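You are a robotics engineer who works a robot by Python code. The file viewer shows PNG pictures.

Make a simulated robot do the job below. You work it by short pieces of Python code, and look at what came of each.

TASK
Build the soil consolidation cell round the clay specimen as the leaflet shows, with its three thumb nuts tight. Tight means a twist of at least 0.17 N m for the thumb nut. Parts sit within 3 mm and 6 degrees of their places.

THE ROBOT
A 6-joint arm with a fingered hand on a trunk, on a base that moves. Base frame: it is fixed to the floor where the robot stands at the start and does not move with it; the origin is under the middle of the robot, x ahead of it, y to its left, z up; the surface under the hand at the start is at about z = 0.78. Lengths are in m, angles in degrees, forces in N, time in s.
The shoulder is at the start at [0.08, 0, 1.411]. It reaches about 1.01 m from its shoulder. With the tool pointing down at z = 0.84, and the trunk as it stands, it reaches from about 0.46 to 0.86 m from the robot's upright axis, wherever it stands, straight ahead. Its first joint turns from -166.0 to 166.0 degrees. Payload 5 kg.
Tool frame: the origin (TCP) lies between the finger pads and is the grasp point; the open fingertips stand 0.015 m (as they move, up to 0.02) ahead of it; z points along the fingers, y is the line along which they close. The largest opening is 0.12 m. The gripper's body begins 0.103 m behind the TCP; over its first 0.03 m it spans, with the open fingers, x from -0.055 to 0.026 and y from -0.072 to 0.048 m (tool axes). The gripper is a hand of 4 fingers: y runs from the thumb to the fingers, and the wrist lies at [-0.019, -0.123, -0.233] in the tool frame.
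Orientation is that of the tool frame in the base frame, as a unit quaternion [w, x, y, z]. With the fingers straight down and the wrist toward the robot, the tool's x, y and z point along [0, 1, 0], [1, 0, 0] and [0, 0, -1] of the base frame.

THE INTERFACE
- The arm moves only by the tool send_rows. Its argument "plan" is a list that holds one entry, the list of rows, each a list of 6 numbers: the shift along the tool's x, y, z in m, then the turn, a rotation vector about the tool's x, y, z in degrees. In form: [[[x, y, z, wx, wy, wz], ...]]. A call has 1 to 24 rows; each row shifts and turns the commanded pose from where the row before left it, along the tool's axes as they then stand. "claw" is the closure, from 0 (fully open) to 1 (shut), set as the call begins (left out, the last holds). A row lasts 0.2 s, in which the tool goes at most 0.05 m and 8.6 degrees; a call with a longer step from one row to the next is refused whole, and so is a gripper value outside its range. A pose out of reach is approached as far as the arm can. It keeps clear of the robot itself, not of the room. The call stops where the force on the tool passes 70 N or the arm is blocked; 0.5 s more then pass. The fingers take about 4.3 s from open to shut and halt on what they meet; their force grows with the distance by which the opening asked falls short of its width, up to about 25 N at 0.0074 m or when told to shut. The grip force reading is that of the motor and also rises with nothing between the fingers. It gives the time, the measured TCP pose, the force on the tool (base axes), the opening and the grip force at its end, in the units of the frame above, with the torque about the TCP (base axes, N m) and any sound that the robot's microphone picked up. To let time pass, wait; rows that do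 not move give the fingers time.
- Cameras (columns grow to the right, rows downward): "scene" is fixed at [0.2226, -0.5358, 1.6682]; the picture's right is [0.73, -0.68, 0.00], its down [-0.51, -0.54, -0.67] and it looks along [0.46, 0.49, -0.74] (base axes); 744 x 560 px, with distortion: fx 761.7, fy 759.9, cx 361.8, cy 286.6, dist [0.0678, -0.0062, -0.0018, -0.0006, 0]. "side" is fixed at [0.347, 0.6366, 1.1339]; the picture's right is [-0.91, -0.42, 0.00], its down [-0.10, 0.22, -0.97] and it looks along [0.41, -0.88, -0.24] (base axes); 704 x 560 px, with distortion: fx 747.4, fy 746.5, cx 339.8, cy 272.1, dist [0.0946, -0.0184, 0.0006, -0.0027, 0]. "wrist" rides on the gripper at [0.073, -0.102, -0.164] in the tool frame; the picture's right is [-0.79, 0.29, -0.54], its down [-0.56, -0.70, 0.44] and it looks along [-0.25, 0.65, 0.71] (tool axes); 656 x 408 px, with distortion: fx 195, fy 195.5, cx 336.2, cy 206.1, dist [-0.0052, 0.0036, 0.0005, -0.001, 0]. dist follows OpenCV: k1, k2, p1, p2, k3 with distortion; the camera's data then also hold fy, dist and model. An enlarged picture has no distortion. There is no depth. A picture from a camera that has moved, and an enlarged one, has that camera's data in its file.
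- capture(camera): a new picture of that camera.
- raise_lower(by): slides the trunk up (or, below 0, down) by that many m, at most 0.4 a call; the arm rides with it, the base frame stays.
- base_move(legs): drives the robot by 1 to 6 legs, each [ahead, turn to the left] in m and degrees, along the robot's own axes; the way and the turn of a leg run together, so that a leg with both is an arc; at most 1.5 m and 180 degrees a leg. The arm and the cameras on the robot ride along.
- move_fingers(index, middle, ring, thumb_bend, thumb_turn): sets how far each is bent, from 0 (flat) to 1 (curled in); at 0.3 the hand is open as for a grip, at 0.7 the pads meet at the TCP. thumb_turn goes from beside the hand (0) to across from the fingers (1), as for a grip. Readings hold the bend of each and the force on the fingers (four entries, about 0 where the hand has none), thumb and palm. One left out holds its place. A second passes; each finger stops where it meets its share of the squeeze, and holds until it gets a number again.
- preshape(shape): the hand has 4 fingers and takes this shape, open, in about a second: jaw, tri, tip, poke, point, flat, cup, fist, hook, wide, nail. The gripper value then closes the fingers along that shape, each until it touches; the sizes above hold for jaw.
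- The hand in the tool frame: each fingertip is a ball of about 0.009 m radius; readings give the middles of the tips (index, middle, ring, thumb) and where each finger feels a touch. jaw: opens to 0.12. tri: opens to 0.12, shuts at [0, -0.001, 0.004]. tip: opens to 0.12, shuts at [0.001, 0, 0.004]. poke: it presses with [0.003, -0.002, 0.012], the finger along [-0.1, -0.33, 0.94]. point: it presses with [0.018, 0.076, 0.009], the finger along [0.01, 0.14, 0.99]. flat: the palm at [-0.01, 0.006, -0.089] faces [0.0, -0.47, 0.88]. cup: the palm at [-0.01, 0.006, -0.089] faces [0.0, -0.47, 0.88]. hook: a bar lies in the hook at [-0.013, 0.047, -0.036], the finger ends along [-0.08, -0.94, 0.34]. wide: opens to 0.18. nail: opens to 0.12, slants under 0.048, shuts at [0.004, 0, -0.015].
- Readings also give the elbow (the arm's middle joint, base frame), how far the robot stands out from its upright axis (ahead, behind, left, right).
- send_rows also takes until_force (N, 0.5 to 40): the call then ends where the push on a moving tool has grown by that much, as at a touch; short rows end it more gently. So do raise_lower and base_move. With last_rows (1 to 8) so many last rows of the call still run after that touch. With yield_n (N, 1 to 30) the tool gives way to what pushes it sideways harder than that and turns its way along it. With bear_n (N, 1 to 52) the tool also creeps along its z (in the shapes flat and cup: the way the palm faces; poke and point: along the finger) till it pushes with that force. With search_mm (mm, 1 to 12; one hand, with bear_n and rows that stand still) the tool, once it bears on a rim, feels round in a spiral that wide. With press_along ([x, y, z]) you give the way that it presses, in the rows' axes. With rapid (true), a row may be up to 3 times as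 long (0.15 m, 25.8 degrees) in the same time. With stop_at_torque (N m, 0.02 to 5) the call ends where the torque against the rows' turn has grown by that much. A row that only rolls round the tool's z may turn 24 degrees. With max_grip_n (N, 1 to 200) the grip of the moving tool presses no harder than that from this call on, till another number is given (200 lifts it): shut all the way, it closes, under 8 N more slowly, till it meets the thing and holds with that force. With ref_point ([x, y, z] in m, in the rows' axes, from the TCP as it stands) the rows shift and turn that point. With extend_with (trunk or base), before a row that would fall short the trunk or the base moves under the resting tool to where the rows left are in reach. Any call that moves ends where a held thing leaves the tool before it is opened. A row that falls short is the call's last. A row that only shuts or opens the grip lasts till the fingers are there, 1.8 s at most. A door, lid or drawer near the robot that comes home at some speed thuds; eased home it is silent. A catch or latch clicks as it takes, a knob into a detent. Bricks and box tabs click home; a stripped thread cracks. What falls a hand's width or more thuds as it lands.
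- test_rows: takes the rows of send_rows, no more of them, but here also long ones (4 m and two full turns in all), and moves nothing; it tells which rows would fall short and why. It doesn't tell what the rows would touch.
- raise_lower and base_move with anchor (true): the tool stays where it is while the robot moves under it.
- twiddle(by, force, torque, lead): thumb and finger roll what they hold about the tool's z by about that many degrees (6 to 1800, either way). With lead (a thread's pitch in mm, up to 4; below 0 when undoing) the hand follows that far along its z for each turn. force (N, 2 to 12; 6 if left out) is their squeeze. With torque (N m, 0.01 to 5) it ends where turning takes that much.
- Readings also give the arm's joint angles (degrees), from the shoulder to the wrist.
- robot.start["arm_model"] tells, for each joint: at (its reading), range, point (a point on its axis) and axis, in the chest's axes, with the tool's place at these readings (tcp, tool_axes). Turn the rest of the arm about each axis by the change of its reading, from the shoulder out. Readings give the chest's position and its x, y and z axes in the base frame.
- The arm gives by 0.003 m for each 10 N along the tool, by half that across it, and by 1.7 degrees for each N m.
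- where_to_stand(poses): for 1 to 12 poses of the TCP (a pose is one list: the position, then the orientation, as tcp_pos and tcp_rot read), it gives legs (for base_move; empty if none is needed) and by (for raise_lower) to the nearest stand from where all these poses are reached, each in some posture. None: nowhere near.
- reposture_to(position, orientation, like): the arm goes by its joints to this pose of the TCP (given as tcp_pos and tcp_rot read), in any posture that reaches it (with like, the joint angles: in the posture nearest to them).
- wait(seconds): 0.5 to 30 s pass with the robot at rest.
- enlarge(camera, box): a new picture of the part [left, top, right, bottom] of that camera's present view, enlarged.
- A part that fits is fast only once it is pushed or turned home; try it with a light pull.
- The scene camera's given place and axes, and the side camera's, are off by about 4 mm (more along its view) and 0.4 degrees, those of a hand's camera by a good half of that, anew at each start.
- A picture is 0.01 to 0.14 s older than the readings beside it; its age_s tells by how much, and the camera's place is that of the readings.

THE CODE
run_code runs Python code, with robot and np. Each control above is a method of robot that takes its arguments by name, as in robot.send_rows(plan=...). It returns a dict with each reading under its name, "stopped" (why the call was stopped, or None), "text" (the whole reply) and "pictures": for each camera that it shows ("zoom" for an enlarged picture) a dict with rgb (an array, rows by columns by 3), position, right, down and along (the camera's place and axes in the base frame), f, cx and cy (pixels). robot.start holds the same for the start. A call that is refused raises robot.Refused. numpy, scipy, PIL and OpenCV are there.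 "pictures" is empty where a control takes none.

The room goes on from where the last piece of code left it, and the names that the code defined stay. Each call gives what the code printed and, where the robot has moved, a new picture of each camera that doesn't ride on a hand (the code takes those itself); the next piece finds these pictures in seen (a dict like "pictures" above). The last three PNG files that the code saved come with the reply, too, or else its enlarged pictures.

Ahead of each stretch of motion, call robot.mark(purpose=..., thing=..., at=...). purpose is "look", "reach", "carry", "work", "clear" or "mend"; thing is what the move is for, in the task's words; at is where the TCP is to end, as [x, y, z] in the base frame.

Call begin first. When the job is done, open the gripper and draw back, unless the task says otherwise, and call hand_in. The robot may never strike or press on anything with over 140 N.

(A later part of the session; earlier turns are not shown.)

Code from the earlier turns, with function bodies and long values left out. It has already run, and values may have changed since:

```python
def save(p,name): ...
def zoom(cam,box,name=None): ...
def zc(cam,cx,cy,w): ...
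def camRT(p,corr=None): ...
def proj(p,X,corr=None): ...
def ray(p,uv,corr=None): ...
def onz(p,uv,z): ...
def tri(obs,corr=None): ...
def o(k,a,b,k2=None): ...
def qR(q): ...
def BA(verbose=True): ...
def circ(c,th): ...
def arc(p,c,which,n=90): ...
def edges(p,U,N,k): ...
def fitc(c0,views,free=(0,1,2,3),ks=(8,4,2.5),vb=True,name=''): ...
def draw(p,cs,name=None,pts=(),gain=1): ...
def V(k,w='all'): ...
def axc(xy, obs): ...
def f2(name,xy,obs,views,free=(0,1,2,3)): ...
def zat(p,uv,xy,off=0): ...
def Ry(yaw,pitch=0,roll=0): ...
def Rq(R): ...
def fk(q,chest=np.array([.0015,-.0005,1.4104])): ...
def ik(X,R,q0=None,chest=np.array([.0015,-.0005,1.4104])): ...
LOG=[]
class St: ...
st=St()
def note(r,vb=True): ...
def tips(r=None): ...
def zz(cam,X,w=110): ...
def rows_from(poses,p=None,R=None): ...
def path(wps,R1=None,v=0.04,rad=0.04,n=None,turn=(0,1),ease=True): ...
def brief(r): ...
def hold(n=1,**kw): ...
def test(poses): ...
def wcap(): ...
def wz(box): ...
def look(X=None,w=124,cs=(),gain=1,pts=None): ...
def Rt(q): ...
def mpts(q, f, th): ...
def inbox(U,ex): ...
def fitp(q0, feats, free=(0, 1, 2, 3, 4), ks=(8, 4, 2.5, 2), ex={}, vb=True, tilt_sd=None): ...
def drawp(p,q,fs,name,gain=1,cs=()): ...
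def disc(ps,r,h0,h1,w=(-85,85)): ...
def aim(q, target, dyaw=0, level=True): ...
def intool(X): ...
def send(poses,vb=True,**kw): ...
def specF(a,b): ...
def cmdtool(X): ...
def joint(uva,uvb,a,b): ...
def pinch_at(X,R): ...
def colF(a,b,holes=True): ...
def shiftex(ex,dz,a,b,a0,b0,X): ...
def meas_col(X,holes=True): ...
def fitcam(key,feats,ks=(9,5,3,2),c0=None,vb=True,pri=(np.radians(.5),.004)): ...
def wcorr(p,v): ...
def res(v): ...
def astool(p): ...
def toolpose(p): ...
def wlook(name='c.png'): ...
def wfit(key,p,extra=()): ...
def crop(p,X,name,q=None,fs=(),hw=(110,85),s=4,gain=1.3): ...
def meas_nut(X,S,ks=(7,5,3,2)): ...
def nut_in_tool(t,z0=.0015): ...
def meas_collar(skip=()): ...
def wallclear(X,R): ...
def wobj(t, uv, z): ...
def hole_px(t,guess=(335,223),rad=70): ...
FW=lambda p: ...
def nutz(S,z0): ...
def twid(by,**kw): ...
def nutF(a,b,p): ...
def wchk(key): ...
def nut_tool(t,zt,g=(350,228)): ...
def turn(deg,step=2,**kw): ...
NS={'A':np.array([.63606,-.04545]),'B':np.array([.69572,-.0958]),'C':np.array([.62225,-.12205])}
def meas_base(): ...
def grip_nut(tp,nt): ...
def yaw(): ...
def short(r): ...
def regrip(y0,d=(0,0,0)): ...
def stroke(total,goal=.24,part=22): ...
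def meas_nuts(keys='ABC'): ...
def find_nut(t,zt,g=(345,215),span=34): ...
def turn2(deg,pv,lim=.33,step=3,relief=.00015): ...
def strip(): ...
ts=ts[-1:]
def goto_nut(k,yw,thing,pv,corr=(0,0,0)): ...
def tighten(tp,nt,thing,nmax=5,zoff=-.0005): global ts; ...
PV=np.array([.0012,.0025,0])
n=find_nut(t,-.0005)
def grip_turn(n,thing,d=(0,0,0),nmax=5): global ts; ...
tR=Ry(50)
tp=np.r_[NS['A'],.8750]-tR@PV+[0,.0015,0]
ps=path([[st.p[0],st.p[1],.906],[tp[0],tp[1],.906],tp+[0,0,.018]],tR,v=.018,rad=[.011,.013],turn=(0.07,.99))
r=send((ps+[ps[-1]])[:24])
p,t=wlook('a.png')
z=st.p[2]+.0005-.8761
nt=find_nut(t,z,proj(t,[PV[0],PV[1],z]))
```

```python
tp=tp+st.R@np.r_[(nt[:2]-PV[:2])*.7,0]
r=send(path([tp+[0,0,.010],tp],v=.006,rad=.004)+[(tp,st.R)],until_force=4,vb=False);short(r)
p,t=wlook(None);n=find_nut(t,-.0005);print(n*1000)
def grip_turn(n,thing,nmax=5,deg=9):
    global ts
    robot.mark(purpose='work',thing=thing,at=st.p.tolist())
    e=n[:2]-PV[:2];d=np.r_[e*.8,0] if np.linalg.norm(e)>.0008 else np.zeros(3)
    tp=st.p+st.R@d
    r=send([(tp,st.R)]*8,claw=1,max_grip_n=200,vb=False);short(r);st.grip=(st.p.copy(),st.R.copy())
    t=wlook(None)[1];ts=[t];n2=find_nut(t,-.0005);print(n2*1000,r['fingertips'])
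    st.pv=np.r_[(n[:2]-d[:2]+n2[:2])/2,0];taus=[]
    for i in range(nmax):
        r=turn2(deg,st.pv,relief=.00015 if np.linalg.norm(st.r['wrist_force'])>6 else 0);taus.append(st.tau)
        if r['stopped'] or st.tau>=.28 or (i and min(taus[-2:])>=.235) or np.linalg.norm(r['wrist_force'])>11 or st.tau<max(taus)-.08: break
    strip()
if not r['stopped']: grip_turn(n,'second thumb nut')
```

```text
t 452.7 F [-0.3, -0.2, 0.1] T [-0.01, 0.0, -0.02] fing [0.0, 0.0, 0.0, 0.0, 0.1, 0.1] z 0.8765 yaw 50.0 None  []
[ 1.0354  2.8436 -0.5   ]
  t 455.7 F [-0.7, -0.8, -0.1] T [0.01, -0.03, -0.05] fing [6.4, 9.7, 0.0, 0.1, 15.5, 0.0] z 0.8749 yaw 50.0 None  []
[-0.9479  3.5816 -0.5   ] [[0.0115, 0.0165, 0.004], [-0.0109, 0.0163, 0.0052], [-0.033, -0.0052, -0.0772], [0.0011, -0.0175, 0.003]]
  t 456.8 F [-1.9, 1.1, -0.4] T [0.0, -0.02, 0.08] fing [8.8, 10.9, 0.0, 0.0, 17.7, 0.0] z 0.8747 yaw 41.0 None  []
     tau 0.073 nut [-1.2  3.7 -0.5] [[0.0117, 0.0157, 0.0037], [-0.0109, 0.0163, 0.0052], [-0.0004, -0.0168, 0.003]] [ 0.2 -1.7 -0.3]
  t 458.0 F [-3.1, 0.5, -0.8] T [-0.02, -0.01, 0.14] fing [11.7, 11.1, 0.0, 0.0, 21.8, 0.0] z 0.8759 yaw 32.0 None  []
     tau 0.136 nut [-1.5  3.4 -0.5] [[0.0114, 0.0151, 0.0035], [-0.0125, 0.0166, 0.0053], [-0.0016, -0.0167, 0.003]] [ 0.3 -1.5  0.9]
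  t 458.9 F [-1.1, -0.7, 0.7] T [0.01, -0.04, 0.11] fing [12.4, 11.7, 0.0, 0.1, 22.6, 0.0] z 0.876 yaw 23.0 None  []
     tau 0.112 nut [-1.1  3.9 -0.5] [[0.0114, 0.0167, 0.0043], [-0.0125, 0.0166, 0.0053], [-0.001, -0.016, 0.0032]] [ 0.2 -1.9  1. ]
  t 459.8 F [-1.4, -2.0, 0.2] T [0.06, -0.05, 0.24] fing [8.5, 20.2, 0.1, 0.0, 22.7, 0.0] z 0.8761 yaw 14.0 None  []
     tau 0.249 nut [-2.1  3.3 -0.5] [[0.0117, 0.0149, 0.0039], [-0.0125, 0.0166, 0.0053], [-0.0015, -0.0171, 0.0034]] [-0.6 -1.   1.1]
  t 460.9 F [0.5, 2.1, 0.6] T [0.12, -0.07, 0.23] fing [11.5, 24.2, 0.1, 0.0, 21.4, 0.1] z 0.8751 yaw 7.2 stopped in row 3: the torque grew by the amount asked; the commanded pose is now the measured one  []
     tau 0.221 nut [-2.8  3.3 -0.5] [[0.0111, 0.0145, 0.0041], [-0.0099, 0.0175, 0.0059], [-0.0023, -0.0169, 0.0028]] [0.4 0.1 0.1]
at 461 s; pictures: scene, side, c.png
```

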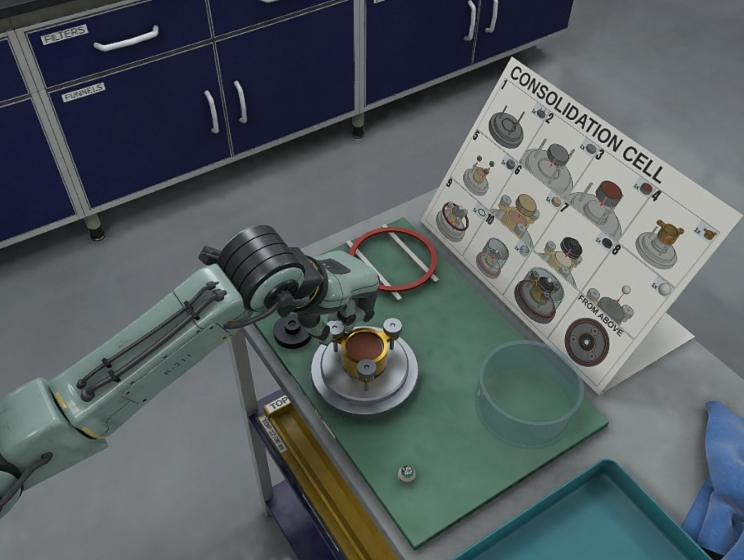

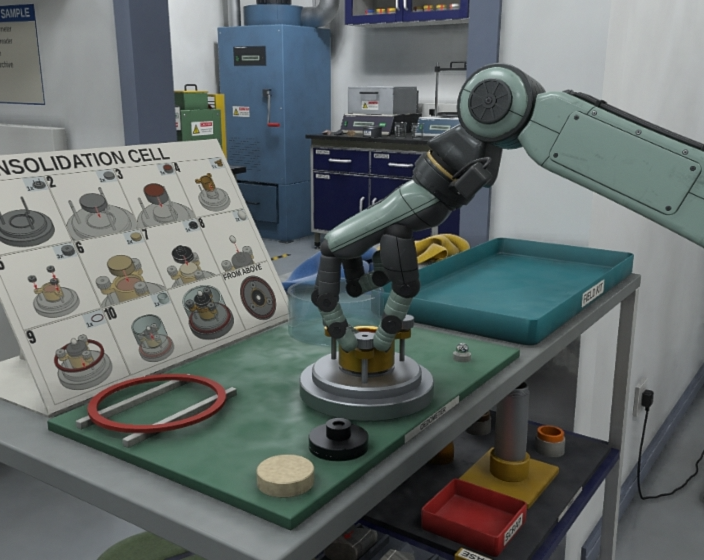

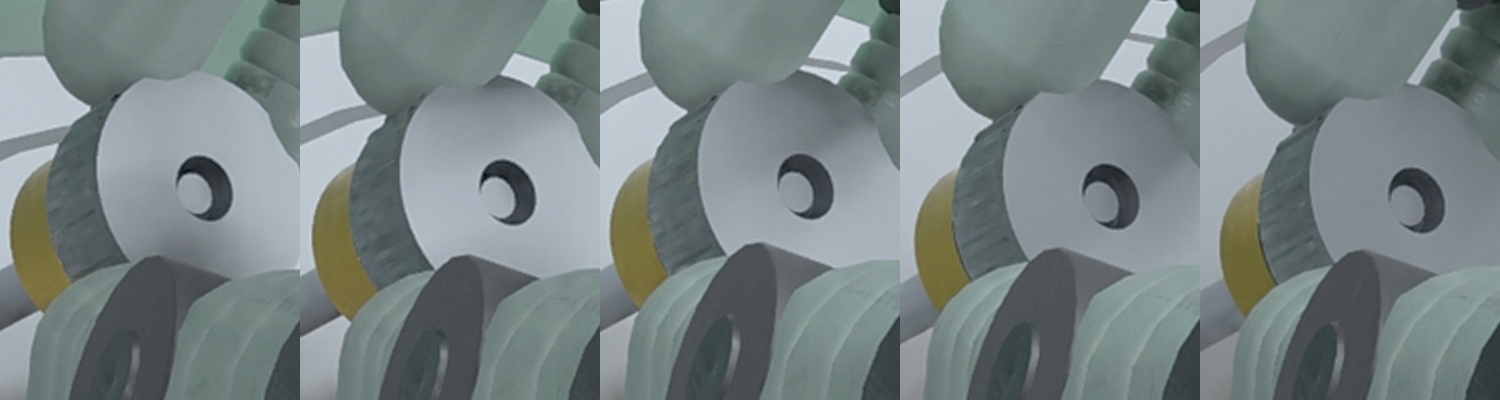

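```python
print(st.r.get('touch'))
def restroke(yw,thing,dz=0,nmax=4,deg=8):
    r=hold(1,claw=.69,vb=False);short(r)
    p,t=wlook(None);n=find_nut(t,-.0005,(358,215));print(n*1000)
    tR=Ry(yw);tp=st.p+st.R@np.r_[n[:2],0]-tR@PV+[0,0,dz]
    r=send(path([tp],tR)+[(tp,tR)],vb=False);short(r)
    p,t=wlook(None);n=find_nut(t,-.0005,(358,215));print(n*1000)
    if np.linalg.norm(n[:2]-PV[:2])<.004 and max(r['finger forces'])<1: grip_turn(n,thing,nmax,deg)
PV=np.array([.0008,.0028,0])
restroke(56,'second thumb nut',.0005)
print(st.r.get('touch'))
```

```text
[[0.0071, 0.0106, 0.005], [-0.0109, 0.0144, 0.0099], None, [-0.0023, -0.01, 0.0033]]
  t 462.4 F [-0.2, 0.6, 0.4] T [0.0, -0.01, -0.05] fing [0.0, 0.1, 0.0, 0.0, 0.1, 0.0] z 0.875 yaw 7.2 None  []
[-2.6753  3.6825 -0.5   ]
  t 464.5 F [-0.2, -0.1, -0.6] T [-0.01, 0.02, -0.01] fing [0.1, 0.0, 0.1, 0.0, 0.3, 0.0] z 0.8764 yaw 56.0 None  []
[ 1.3339  4.3294 -0.5   ]
  t 466.6 F [-1.0, -0.5, 0.0] T [0.01, 0.0, 0.05] fing [9.6, 8.3, 0.0, 0.0, 18.2, 0.0] z 0.8755 yaw 56.0 None  []
[ 0.6179  2.3881 -0.5   ] [[0.0108, 0.0166, 0.0039], [-0.0119, 0.0152, 0.0042], [-0.0327, -0.0082, -0.0725], [-0.0003, -0.0177, 0.0034]]
  t 467.5 F [-0.2, -0.2, 0.2] T [0.0, -0.02, 0.05] fing [10.1, 12.7, 0.1, 0.0, 21.4, 0.0] z 0.8757 yaw 48.0 None  []
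     tau 0.05 nut [ 0.8  2.1 -0.5] [[0.0111, 0.0163, 0.0036], [-0.0109, 0.0153, 0.004], [-0.0007, -0.0188, 0.0033]] [-0.9 -0.8  0.2]
  t 468.3 F [-3.0, 2.2, -0.5] T [0.06, -0.05, 0.09] fing [11.5, 12.1, 0.1, 0.1, 21.8, 0.0] z 0.8755 yaw 40.0 None  []
     tau 0.083 nut [ 0.6  1.7 -0.5] [[0.0111, 0.0163, 0.0036], [-0.0102, 0.0161, 0.004], [-0.0024, -0.0171, 0.0025]] [-0.7 -0.8  0. ]
  t 469.2 F [-2.4, 0.2, -0.1] T [0.02, 0.03, 0.13] fing [15.5, 10.0, 0.1, 0.0, 21.3, 0.0] z 0.8752 yaw 32.0 None  []
     tau 0.124 nut [ 1.6  2.3 -0.5] [[0.0117, 0.0167, 0.0038], [-0.0134, 0.0131, 0.0032], [-0.0024, -0.0171, 0.0025]] [-0.4 -2.1 -0.3]
  t 470.0 F [-2.2, -1.9, 0.5] T [0.02, -0.04, 0.13] fing [14.7, 10.3, 0.1, 0.0, 21.8, 0.0] z 0.8768 yaw 24.0 None  []
     tau 0.128 nut [ 1.6  2.5 -0.5] [[0.0117, 0.0167, 0.0038], [-0.0134, 0.0131, 0.0032], [-0.0024, -0.0171, 0.0025]] [-0.1 -0.8  1.3]
[[0.0078, 0.0121, 0.0042], [-0.0075, 0.0084, 0.0034], None, [-0.0008, -0.0103, 0.0015]]
at 470 s; pictures: scene, side, c.png
```

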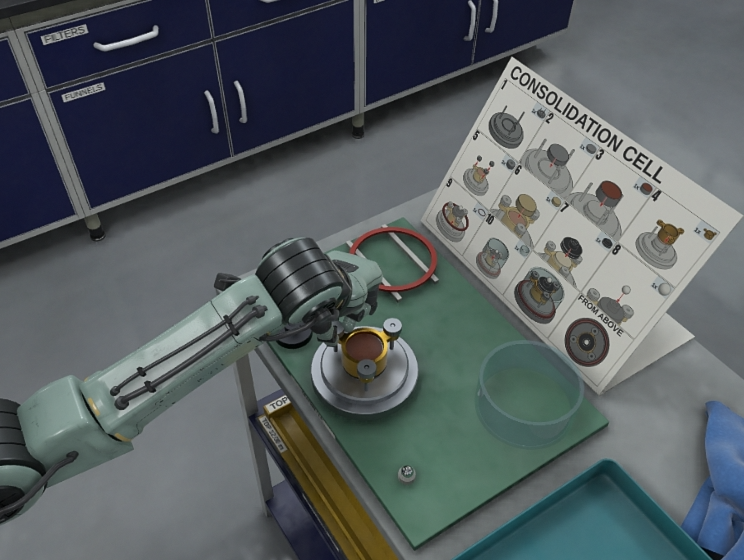

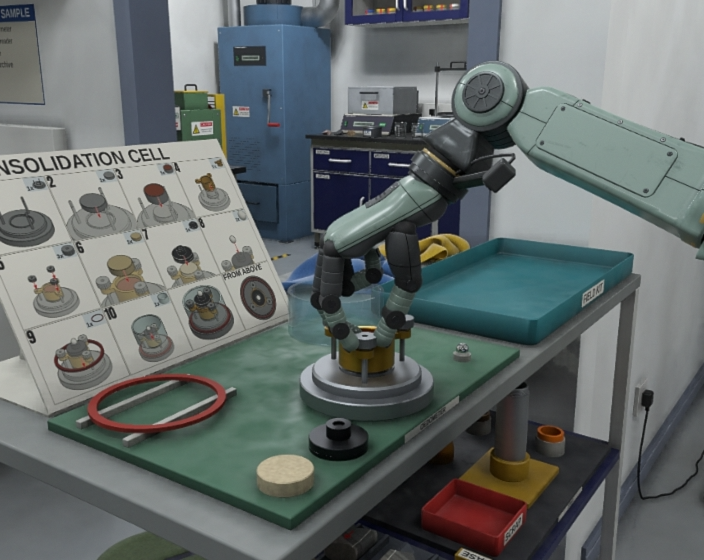

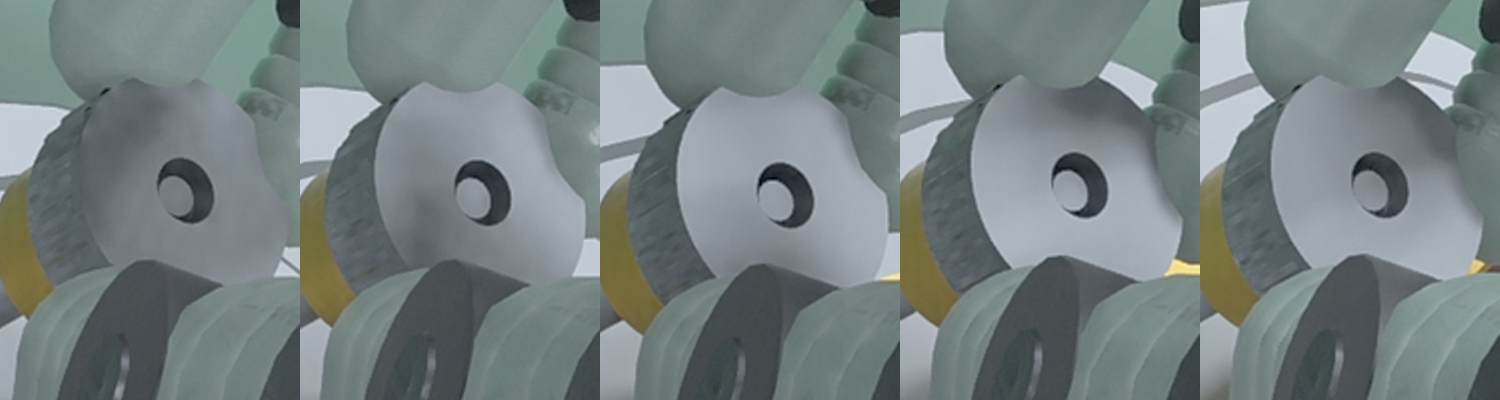

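```python
for l in LOG:
    if 415<l['clock']<462 and l.get('touch'): print(l['clock'],l['ft_torque'][2],l['touch'])
r=turn2(5,st.pv,relief=0);print(r['touch'])
restroke(56,'second thumb nut',0,nmax=3,deg=12)
print(st.r.get('touch'));nutz(list(NS['A']),.862)
```

```text
415.9 0.0 [[0.0102, 0.013, 0.0051], [-0.0068, 0.0063, 0.0039], None, [0.0015, -0.0105, 0.0031]]
416.9 0.1 [[0.0084, 0.0111, 0.0041], [-0.0071, 0.007, 0.0033], None, [-0.0004, -0.0099, 0.0027]]
418.0 0.17 [[0.0065, 0.0137, 0.0049], [-0.0071, 0.0076, 0.0041], None, [-0.0012, -0.0101, 0.0026]]
418.9 0.17 [[0.0093, 0.0128, 0.0051], [-0.0059, 0.0084, 0.004], None, [-0.0005, -0.01, 0.0031]]
419.8 0.2 [[0.0107, 0.0122, 0.0044], [-0.006, 0.0041, 0.0013], None, [0.0015, -0.0094, 0.002]]
420.8 0.25 [[0.0093, 0.0137, 0.0041], [-0.0062, 0.0042, 0.0023], None, [0.0009, -0.008, 0.0017]]
421.8 0.24 [[0.0091, 0.0125, 0.0043], [-0.0062, 0.0049, 0.0033], None, [0.001, -0.0087, 0.0028]]
430.5 0.09 [[0.0063, 0.0109, 0.0042], [-0.0075, 0.0132, 0.0049], None, [0.0004, -0.0101, 0.003]]
431.7 0.19 [[0.0064, 0.0115, 0.0037], [-0.0088, 0.0132, 0.0046], None, [-0.0015, -0.0101, 0.0036]]
432.8 0.19 [[0.0055, 0.0087, 0.0037], [-0.0089, 0.013, 0.0054], None, [-0.0006, -0.009, 0.0026]]
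433.7 0.25 [[0.0057, 0.0073, 0.003], [-0.0098, 0.014, 0.0054], None, [-0.0028, -0.009, 0.003]]
434.7 0.17 [[0.0051, 0.0053, 0.0032], [-0.0099, 0.014, 0.0047], None, [0.0012, -0.0074, 0.0019]]
435.7 0.14 [[0.0038, 0.0032, 0.0026], [-0.0083, 0.0148, 0.0042], None, [-0.0015, -0.0084, 0.0017]]
442.1 0.06 [[0.0082, 0.0101, 0.0048], [-0.0072, 0.0098, 0.0054], None, [-0.0004, -0.011, 0.0035]]
443.2 0.15 [[0.0081, 0.0111, 0.0044], [-0.0087, 0.0111, 0.0038], None, [-0.0005, -0.0104, 0.0019]]
444.3 0.29 [[0.008, 0.011, 0.0051], [-0.0075, 0.0104, 0.0039], None, [-0.0004, -0.0109, 0.0016]]
444.7 0.28 [[0.0082, 0.0106, 0.0045], [-0.0083, 0.0101, 0.0033], None, [-0.0011, -0.0112, 0.002]]
455.7 -0.05 [[0.007, 0.013, 0.0035], [-0.0064, 0.0125, 0.0053], None, [-0.0008, -0.0096, 0.0031]]
456.8 0.08 [[0.0066, 0.0119, 0.0037], [-0.0071, 0.0116, 0.006], None, [-0.0019, -0.0098, 0.0034]]
458.0 0.14 [[0.0081, 0.011, 0.0038], [-0.009, 0.0106, 0.0056], None, [-0.0014, -0.0098, 0.0034]]
458.9 0.11 [[0.008, 0.0107, 0.0044], [-0.009, 0.0124, 0.005], None, [-0.0009, -0.0083, 0.003]]
459.8 0.24 [[0.0072, 0.011, 0.0039], [-0.0115, 0.0129, 0.0087], None, [-0.0021, -0.0098, 0.0029]]
460.9 0.23 [[0.0071, 0.0106, 0.005], [-0.0109, 0.0144, 0.0099], None, [-0.0023, -0.01, 0.0033]]
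  t 470.6 F [-3.9, -1.5, 0.1] T [-0.01, 0.0, 0.14] fing [16.1, 9.8, 0.1, 0.0, 22.7, 0.1] z 0.8768 yaw 19.0 None  []
     tau 0.135 nut [ 1.2  2.  -0.5] [[0.0109, 0.016, 0.0044], [-0.0134, 0.0131, 0.0032], [-0.0013, -0.0173, 0.0021]] [ 0.  -0.9  1.3]
[[0.0082, 0.0126, 0.0044], [-0.0078, 0.0087, 0.0035], None, [-0.0007, -0.0098, 0.0028]]
  t 472.0 F [0.6, 0.2, -0.4] T [-0.03, 0.02, -0.02] fing [0.0, 0.0, 0.0, 0.0, 0.0, 0.0] z 0.8759 yaw 19.0 None  []
[ 0.9421  1.2481 -0.5   ]
  t 474.3 F [-1.1, -0.2, 0.6] T [0.0, 0.04, -0.04] fing [0.0, 0.0, 0.0, 0.0, 0.9, 0.0] z 0.8756 yaw 56.0 None  []
[ 0.2289  4.0532 -0.5   ]
  t 476.3 F [-0.6, 1.4, 0.5] T [0.05, -0.01, -0.07] fing [10.0, 7.4, 0.0, 0.1, 15.6, 0.0] z 0.8759 yaw 56.0 None  []
[ 0.5368  1.4942 -0.5   ] [[0.0119, 0.0157, 0.0056], [-0.0109, 0.0139, 0.0043], [-0.0334, -0.0087, -0.0729], [0.0008, -0.018, 0.0028]]
  t 477.5 F [-2.8, 3.1, 0.7] T [0.02, -0.02, 0.11] fing [15.7, 9.2, 0.0, 0.0, 21.8, 0.0] z 0.8757 yaw 44.0 None  []
     tau 0.104 nut [ 0.3  1.4 -0.5] [[0.0122, 0.014, 0.0056], [-0.0124, 0.0159, 0.0039], [-0.0008, -0.0177, 0.0028]] [-0.5  1.4  0.2]
  t 478.7 F [-1.4, 1.5, -0.6] T [0.04, 0.0, 0.14] fing [17.2, 10.1, 0.1, 0.0, 22.8, 0.1] z 0.8767 yaw 32.0 None  []
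     tau 0.138 nut [ 0.9  1.1 -0.5] [[0.0122, 0.014, 0.0056], [-0.0117, 0.0139, 0.0045], [-0.0003, -0.0184, 0.0033]] [1.4 0.  1.2]
  t 479.9 F [-3.2, -0.3, 0.0] T [0.02, 0.02, 0.13] fing [16.5, 8.6, 0.0, 0.1, 23.8, 0.1] z 0.8765 yaw 20.0 None  []
     tau 0.124 nut [ 1.5  0.9 -0.5] [[0.0126, 0.0143, 0.0059], [-0.012, 0.013, 0.0041], [0.001, -0.0173, 0.0025]] [ 2.  -0.5  1. ]
[[0.0094, 0.0088, 0.0054], [-0.0068, 0.0091, 0.0037], None, [0.0018, -0.0123, 0.0033]]
pos [635.86 -46.35 861.82] rot [0. 0. 0.] n 128 inl 92 med 0.37 sd [0.06 0.03]
at 480 s; pictures: scene, side, c.png, b.png
```

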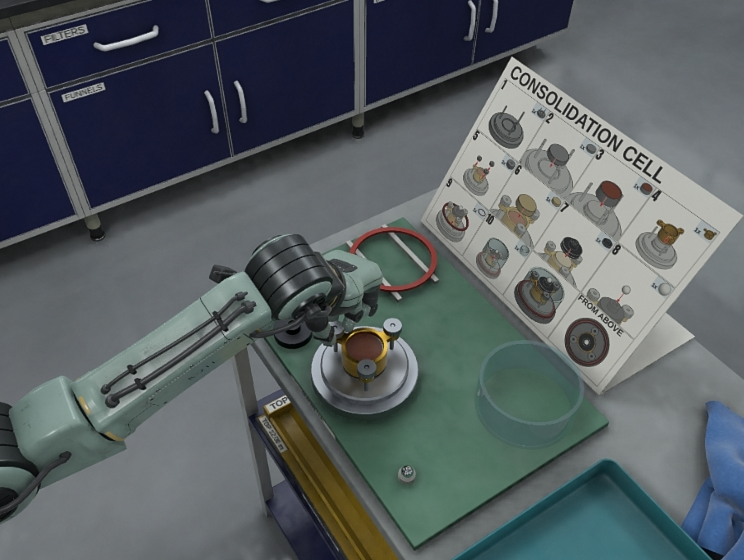

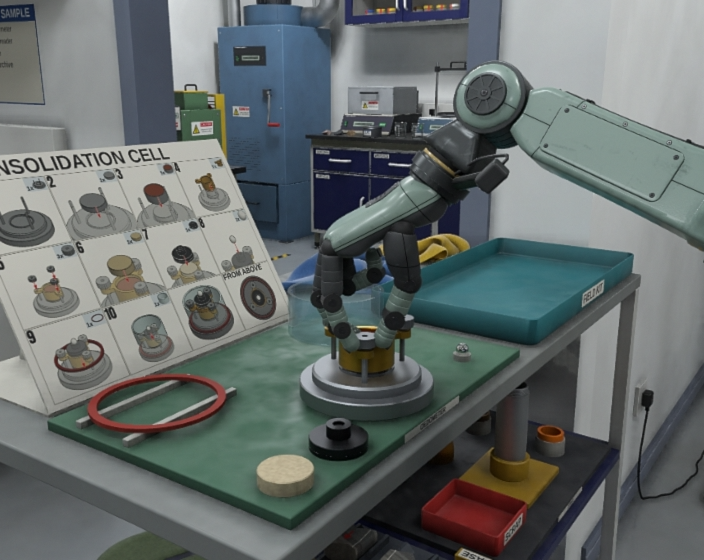

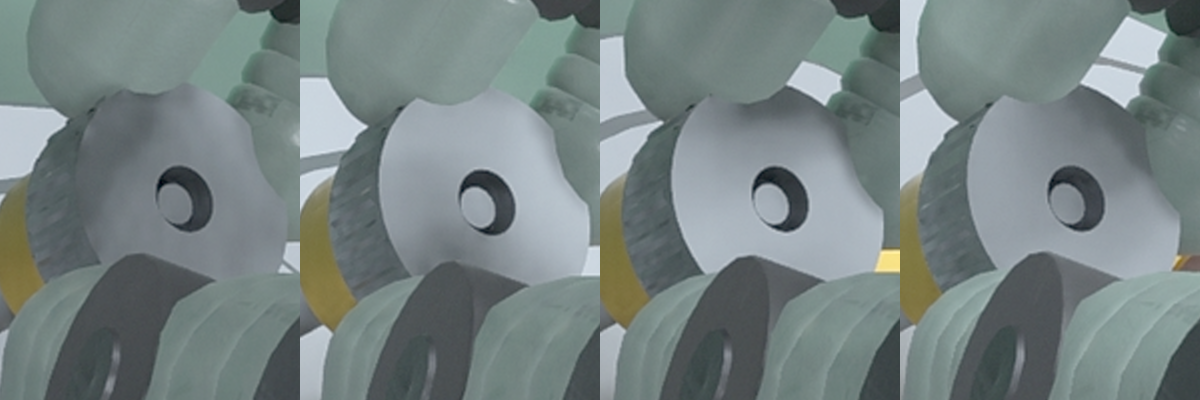

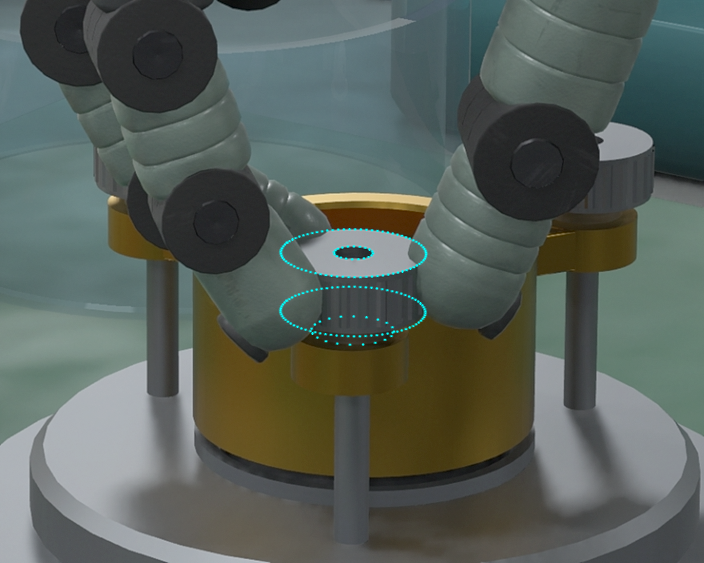

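```python
for i in range(2):
    restroke(54,'second thumb nut',0,nmax=3,deg=12)
    print(st.r.get('touch'));nutz(list(NS['A']),.8617)
    if st.tau>.22 or st.r['stopped']: break
qq,a2,b2=meas_collar((0,1,2))
```

```text
t 481.4 F [0.2, -0.3, 1.0] T [0.02, -0.03, -0.02] fing [0.0, 0.0, 0.0, 0.0, 0.1, 0.0] z 0.877 yaw 20.0 None  []
[ 1.5948 -0.3151 -0.5   ]
  t 483.1 F [-0.1, -0.3, 0.0] T [-0.01, -0.03, 0.01] fing [0.1, 0.0, 0.0, 0.1, 0.0, 0.1] z 0.8773 yaw 54.0 None  []
[ 0.424   3.2181 -0.5   ]
  t 486.1 F [2.0, 2.3, 0.5] T [0.06, -0.02, 0.05] fing [13.5, 13.4, 0.0, 0.0, 19.9, 0.1] z 0.875 yaw 54.0 None  []
[-0.4106  2.3055 -0.5   ] [[0.0109, 0.0148, 0.0053], [-0.0112, 0.0174, 0.0039], [-0.0339, -0.0049, -0.0785], [0.0, -0.0162, 0.002]]
  t 487.2 F [1.6, 2.1, 0.3] T [0.01, -0.04, 0.05] fing [15.1, 14.7, 0.1, 0.1, 20.9, 0.0] z 0.8763 yaw 42.0 None  []
     tau 0.046 nut [-1.   2.9 -0.5] [[0.0116, 0.013, 0.005], [-0.0108, 0.0171, 0.0055], [-0.0012, -0.0172, 0.0014]] [1.5 0.6 0.8]
  t 488.4 F [0.6, 6.5, 0.8] T [0.06, -0.06, 0.19] fing [15.8, 12.3, 0.0, 0.0, 17.6, 0.0] z 0.875 yaw 30.0 None  []
     tau 0.165 nut [-2.1  3.1 -0.5] [[0.0116, 0.013, 0.005], [-0.0134, 0.0172, 0.0048], [-0.0002, -0.0158, 0.0023]] [ 0.2  0.7 -0.5]
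  t 489.6 F [-0.8, 4.7, -0.8] T [0.04, -0.04, 0.19] fing [13.7, 14.2, 0.1, 0.0, 20.0, 0.0] z 0.8755 yaw 18.0 None  []
     tau 0.175 nut [-2.5  2.8 -0.5] [[0.011, 0.0128, 0.0056], [-0.0134, 0.0172, 0.0048], [0.0, -0.0166, 0.002]] [0.8 0.6 0. ]
[[0.007, 0.0101, 0.0051], [-0.0107, 0.0121, 0.0066], None, [-0.0005, -0.0101, 0.0017]]
pos [635.83 -46.35 861.77] rot [0. 0. 0.] n 118 inl 92 med 0.35 sd [0.06 0.03]
  t 491.5 F [0.0, 0.3, -0.5] T [-0.05, 0.0, 0.0] fing [0.0, 0.0, 0.0, 0.1, 0.0, 0.1] z 0.8754 yaw 18.0 None  []
[-2.4011  3.041  -0.5   ]
  t 493.4 F [-2.0, 0.5, 0.4] T [0.0, 0.04, 0.0] fing [0.0, 0.0, 0.0, 0.0, 1.2, 0.1] z 0.8766 yaw 54.0 None  []
[ 2.4958  4.0895 -0.5   ]
[None, None, None, [-0.0062, -0.0309, 0.0135]]
pos [635.83 -46.35 861.77] rot [0. 0. 0.] n 143 inl 113 med 0.34 sd [0.05 0.03]
pos [650.97 -87.92 829.44] rot [ 0.28  0.43 -0.34] n 397 inl 314 med 0.37 sd [0.05 0.05 0.03 0.05 0.07 0.1 ]
at 493 s; pictures: scene, side, c.png, b.png, a.png
```

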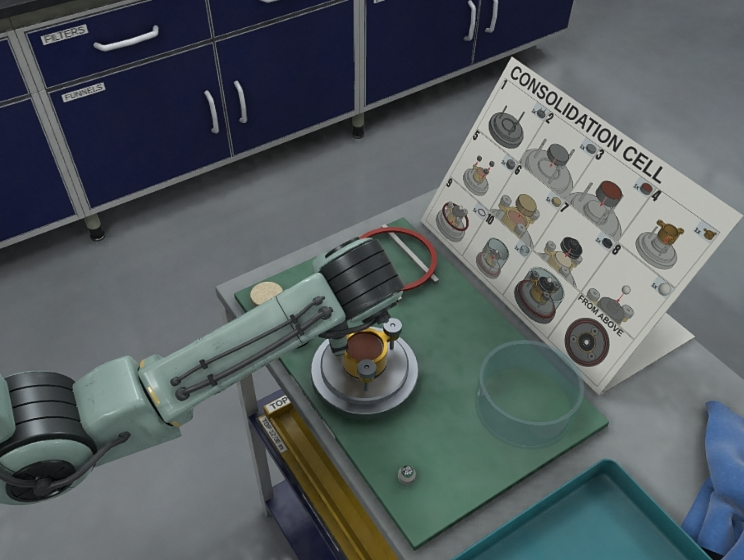

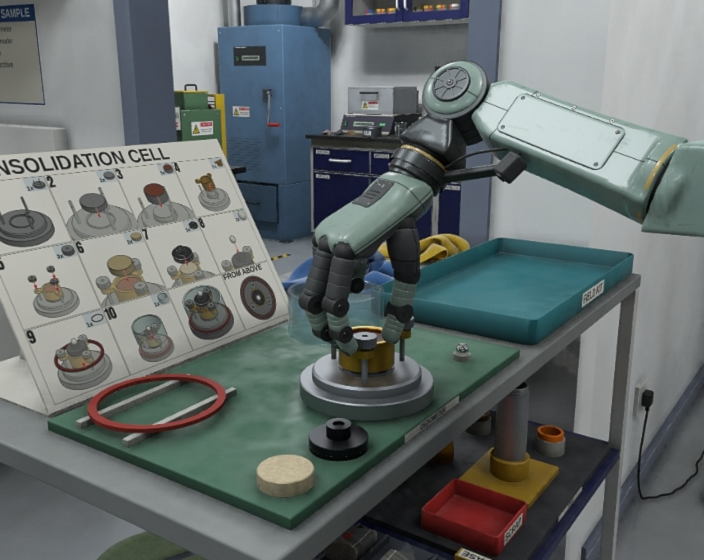

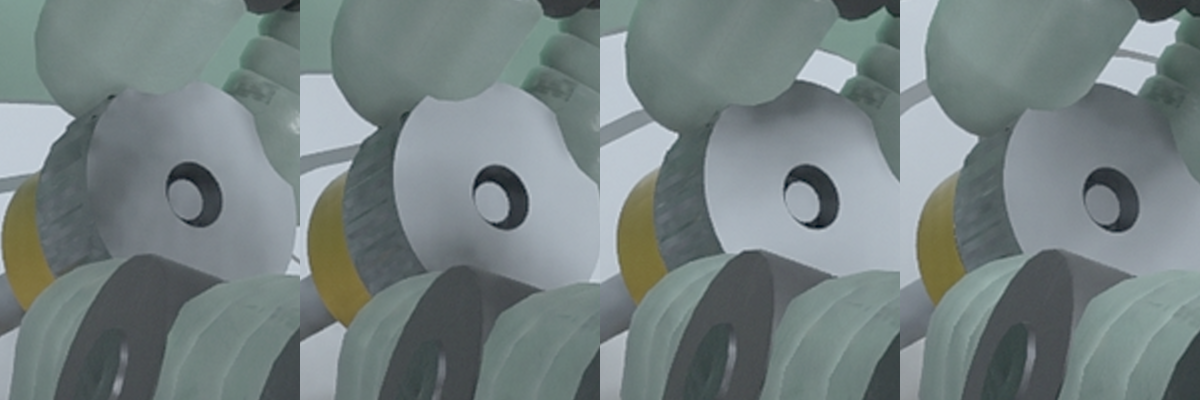

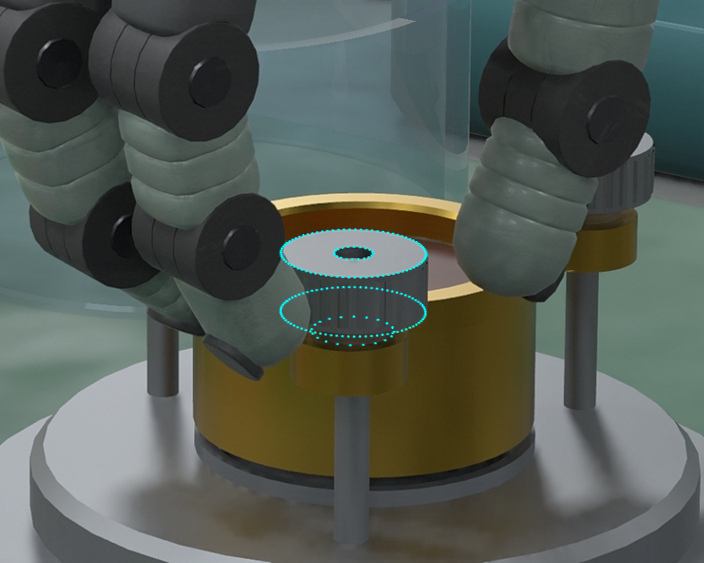

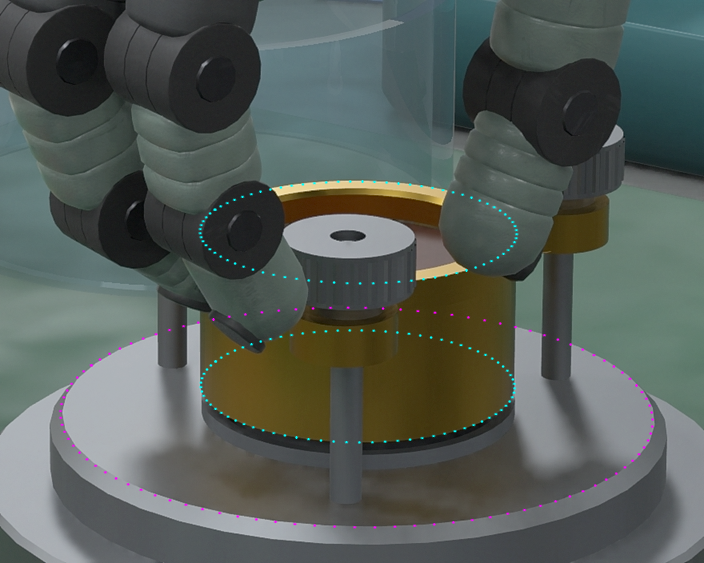

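```python
p,t=wlook(None);n=find_nut(t,-.0005,(350,210))
grip_turn(n,'second thumb nut',4,9)
print(st.r.get('touch'));nutz(list(NS['A']),.8617)
```

```text
t 495.5 F [-1.0, 2.2, -0.6] T [0.06, 0.02, -0.01] fing [12.2, 12.2, 0.0, 0.0, 20.7, 0.0] z 0.8768 yaw 54.0 None  []
[-0.1981  2.8862 -0.5   ] [[0.0118, 0.0157, 0.0048], [-0.0119, 0.0155, 0.0041], [-0.0334, -0.007, -0.0749], [0.0014, -0.0173, 0.0028]]
  t 496.5 F [0.4, 2.4, -0.2] T [0.02, -0.02, 0.05] fing [14.0, 13.8, 0.0, 0.0, 22.2, 0.0] z 0.8775 yaw 45.0 None  []
     tau 0.043 nut [-1.2  3.  -0.5] [[0.0117, 0.0161, 0.0032], [-0.0113, 0.017, 0.0041], [-0.0008, -0.016, 0.0023]] [ 0.3 -1.   2. ]
  t 497.5 F [-2.0, 2.9, -0.4] T [0.03, -0.01, 0.07] fing [14.0, 10.1, 0.1, 0.0, 21.8, 0.0] z 0.8775 yaw 36.0 None  []
     tau 0.061 nut [-0.6  2.4 -0.5] [[0.0117, 0.0161, 0.0032], [-0.0121, 0.0166, 0.0041], [-0.001, -0.017, 0.0027]] [ 0.7 -0.9  2. ]
  t 498.3 F [0.4, 2.0, -0.1] T [0.0, -0.01, 0.11] fing [13.7, 11.1, 0.1, 0.0, 21.1, 0.1] z 0.8748 yaw 27.0 None  []
     tau 0.105 nut [-0.8  2.6 -0.5] [[0.0117, 0.0161, 0.0032], [-0.0131, 0.0162, 0.0042], [-0.001, -0.017, 0.0027]] [ 1.  -0.  -0.7]
  t 499.3 F [0.3, 1.8, -0.5] T [0.03, -0.03, 0.16] fing [14.2, 13.4, 0.1, 0.0, 22.6, 0.0] z 0.8747 yaw 18.0 None  []
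     tau 0.155 nut [-1.3  2.6 -0.5] [[0.0115, 0.0152, 0.0036], [-0.011, 0.0171, 0.0041], [-0.001, -0.017, 0.0027]] [ 1.5  0.1 -0.8]
[[0.0079, 0.0095, 0.0037], [-0.0095, 0.0121, 0.0057], None, [-0.0009, -0.0097, 0.0031]]
pos [635.84 -46.35 861.72] rot [0. 0. 0.] n 121 inl 92 med 0.27 sd [0.06 0.03]
at 499 s; pictures: scene, side, c.png, b.png
```

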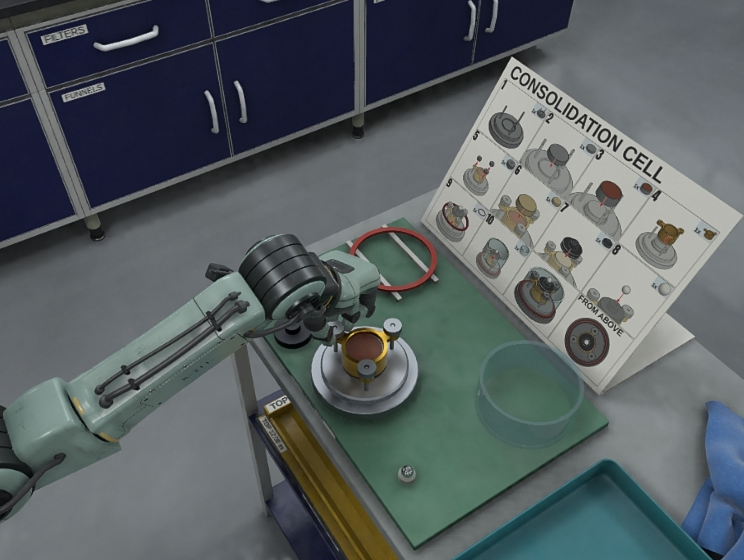

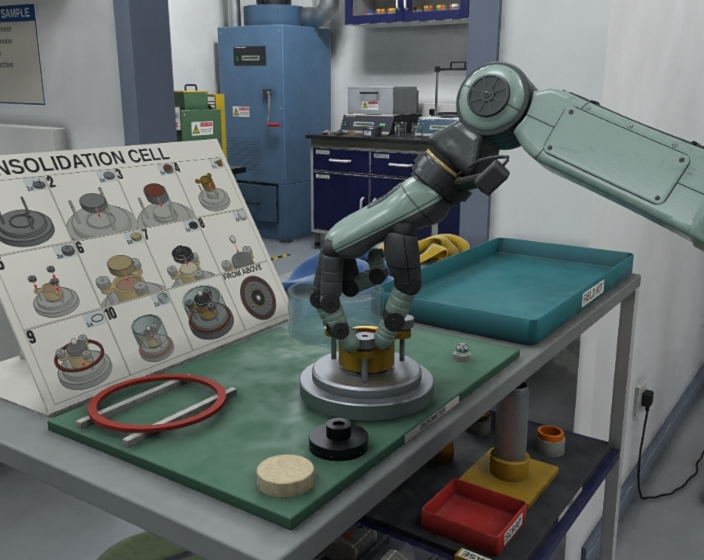

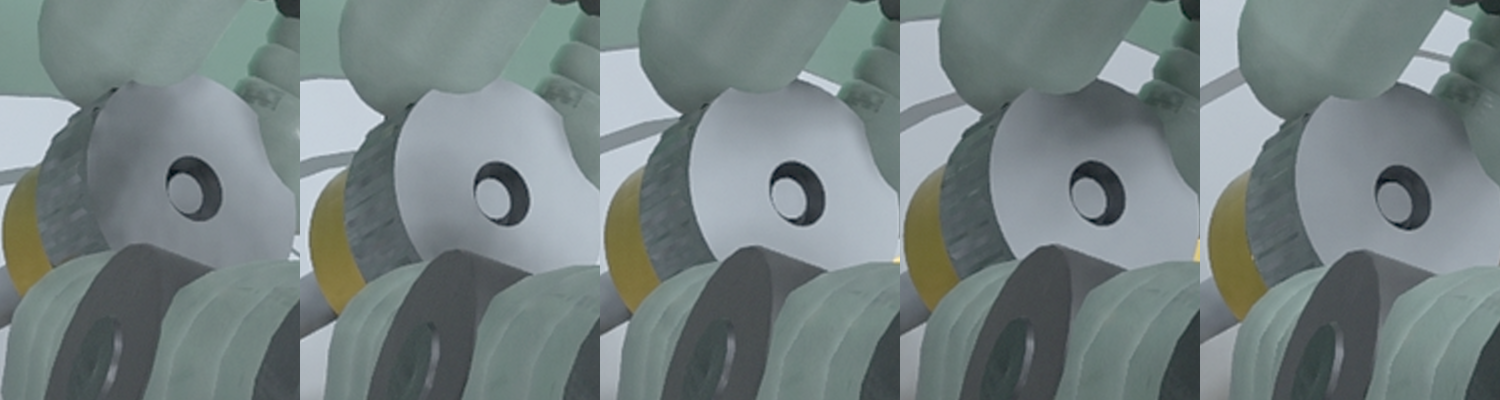

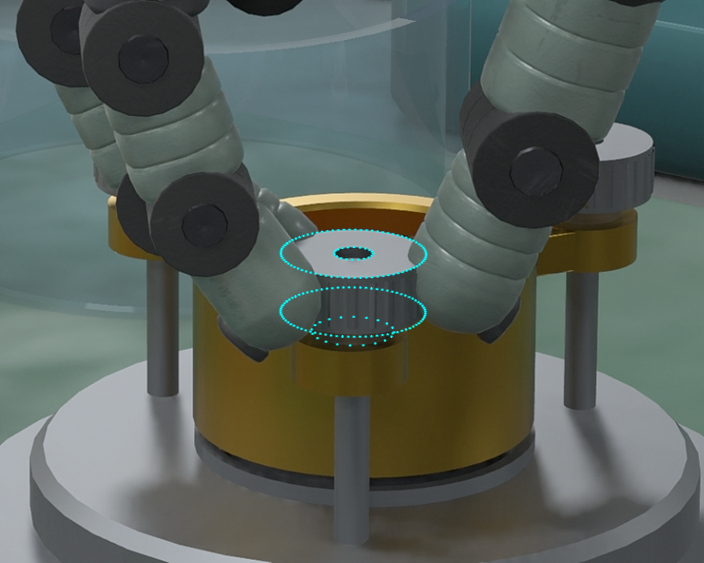

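```python
print(set(k for l in LOG for k in l))
def stroke2(yw,deg,thing,lim=.27):
    global ts
    r=hold(1,claw=.71,vb=False)
    p,t=wlook(None);n=find_nut(t,-.0005,(358,215))
    tR=Ry(yw);tp=st.grip[0]+st.grip[1]@PV-tR@PV
    r=send(path([tp],tR)+[(tp,tR)],vb=False)
    p,t=wlook(None);n=find_nut(t,-.0005,(358,215));print(np.round(n*1000,1),r['finger forces'])
    e=n[:2]-PV[:2]
    if np.linalg.norm(e)>.004: return None
    d=np.r_[e*.7,0] if np.linalg.norm(e)>.0008 else np.zeros(3)
    r=send([(st.p+st.R@d,st.R)]*(8 if d.any() else 2),claw=1,max_grip_n=200,vb=False);st.grip=(st.p.copy(),st.R.copy());short(r)
    st.pv=np.r_[n[:2]-d[:2],0];ts=[]
    r=turn2(deg,st.pv,lim=lim,relief=0);print('     ',r.get('touch'));return r
PV=np.array([.0012,.0028,0])
for i in range(2):
    r=stroke2(54,34,'second thumb nut');nutz(list(NS['A']),.8617)
    if r is None or r['stopped'] or st.tau>.23: break
```

```text
{'tcp_rot', 'fingertips', 'joint angles', 'strokes', "joints allow a turn about the tool's z of", 'elbow', 'bend', 'finger forces', 'opening', 'fingers rolled', 'stopped in row 9', 'ft_torque', 'wrist_force', 'gripper_force', 'stopped in row 11', 'stopped in row 3', 'trunk travel left (down, up)', 'touch', 'chest axes', 'stands out', 'mean force', 'text', 'tcp_pos', 'clock', 'robot x, y, heading', 'stopped', 'chest position', 'shape'}
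[ 1.4  2.4 -0.5] [0.0, 0.1, 0.0, 0.1, 0.0, 0.1]
  t 504.8 F [0.4, 0.5, 0.0] T [0.03, -0.04, 0.0] fing [8.3, 9.6, 0.0, 0.0, 15.9, 0.1] z 0.8766 yaw 54.0 None  []
  t 508.2 F [-0.6, -0.3, -0.2] T [0.04, -0.06, 0.27] fing [15.6, 21.9, 0.1, 0.0, 23.2, 0.0] z 0.8749 yaw 20.4 stopped in row 11: the torque grew by the amount asked; the commanded pose is now the measured one  []
     tau 0.27 nut [ 0.4  2.5 -0.5] [[0.0113, 0.0156, 0.0034], [-0.0107, 0.0161, 0.005], [-0.0021, -0.0165, 0.0023]] [ 2.6  0.3 -0.6]
      [[0.0072, 0.0115, 0.0041], [-0.01, 0.0117, 0.0081], None, [-0.0009, -0.0096, 0.0028]]
pos [635.81 -46.35 861.7 ] rot [0. 0. 0.] n 126 inl 88 med 0.32 sd [0.06 0.03]
at 508 s; pictures: scene, side, b.png
```

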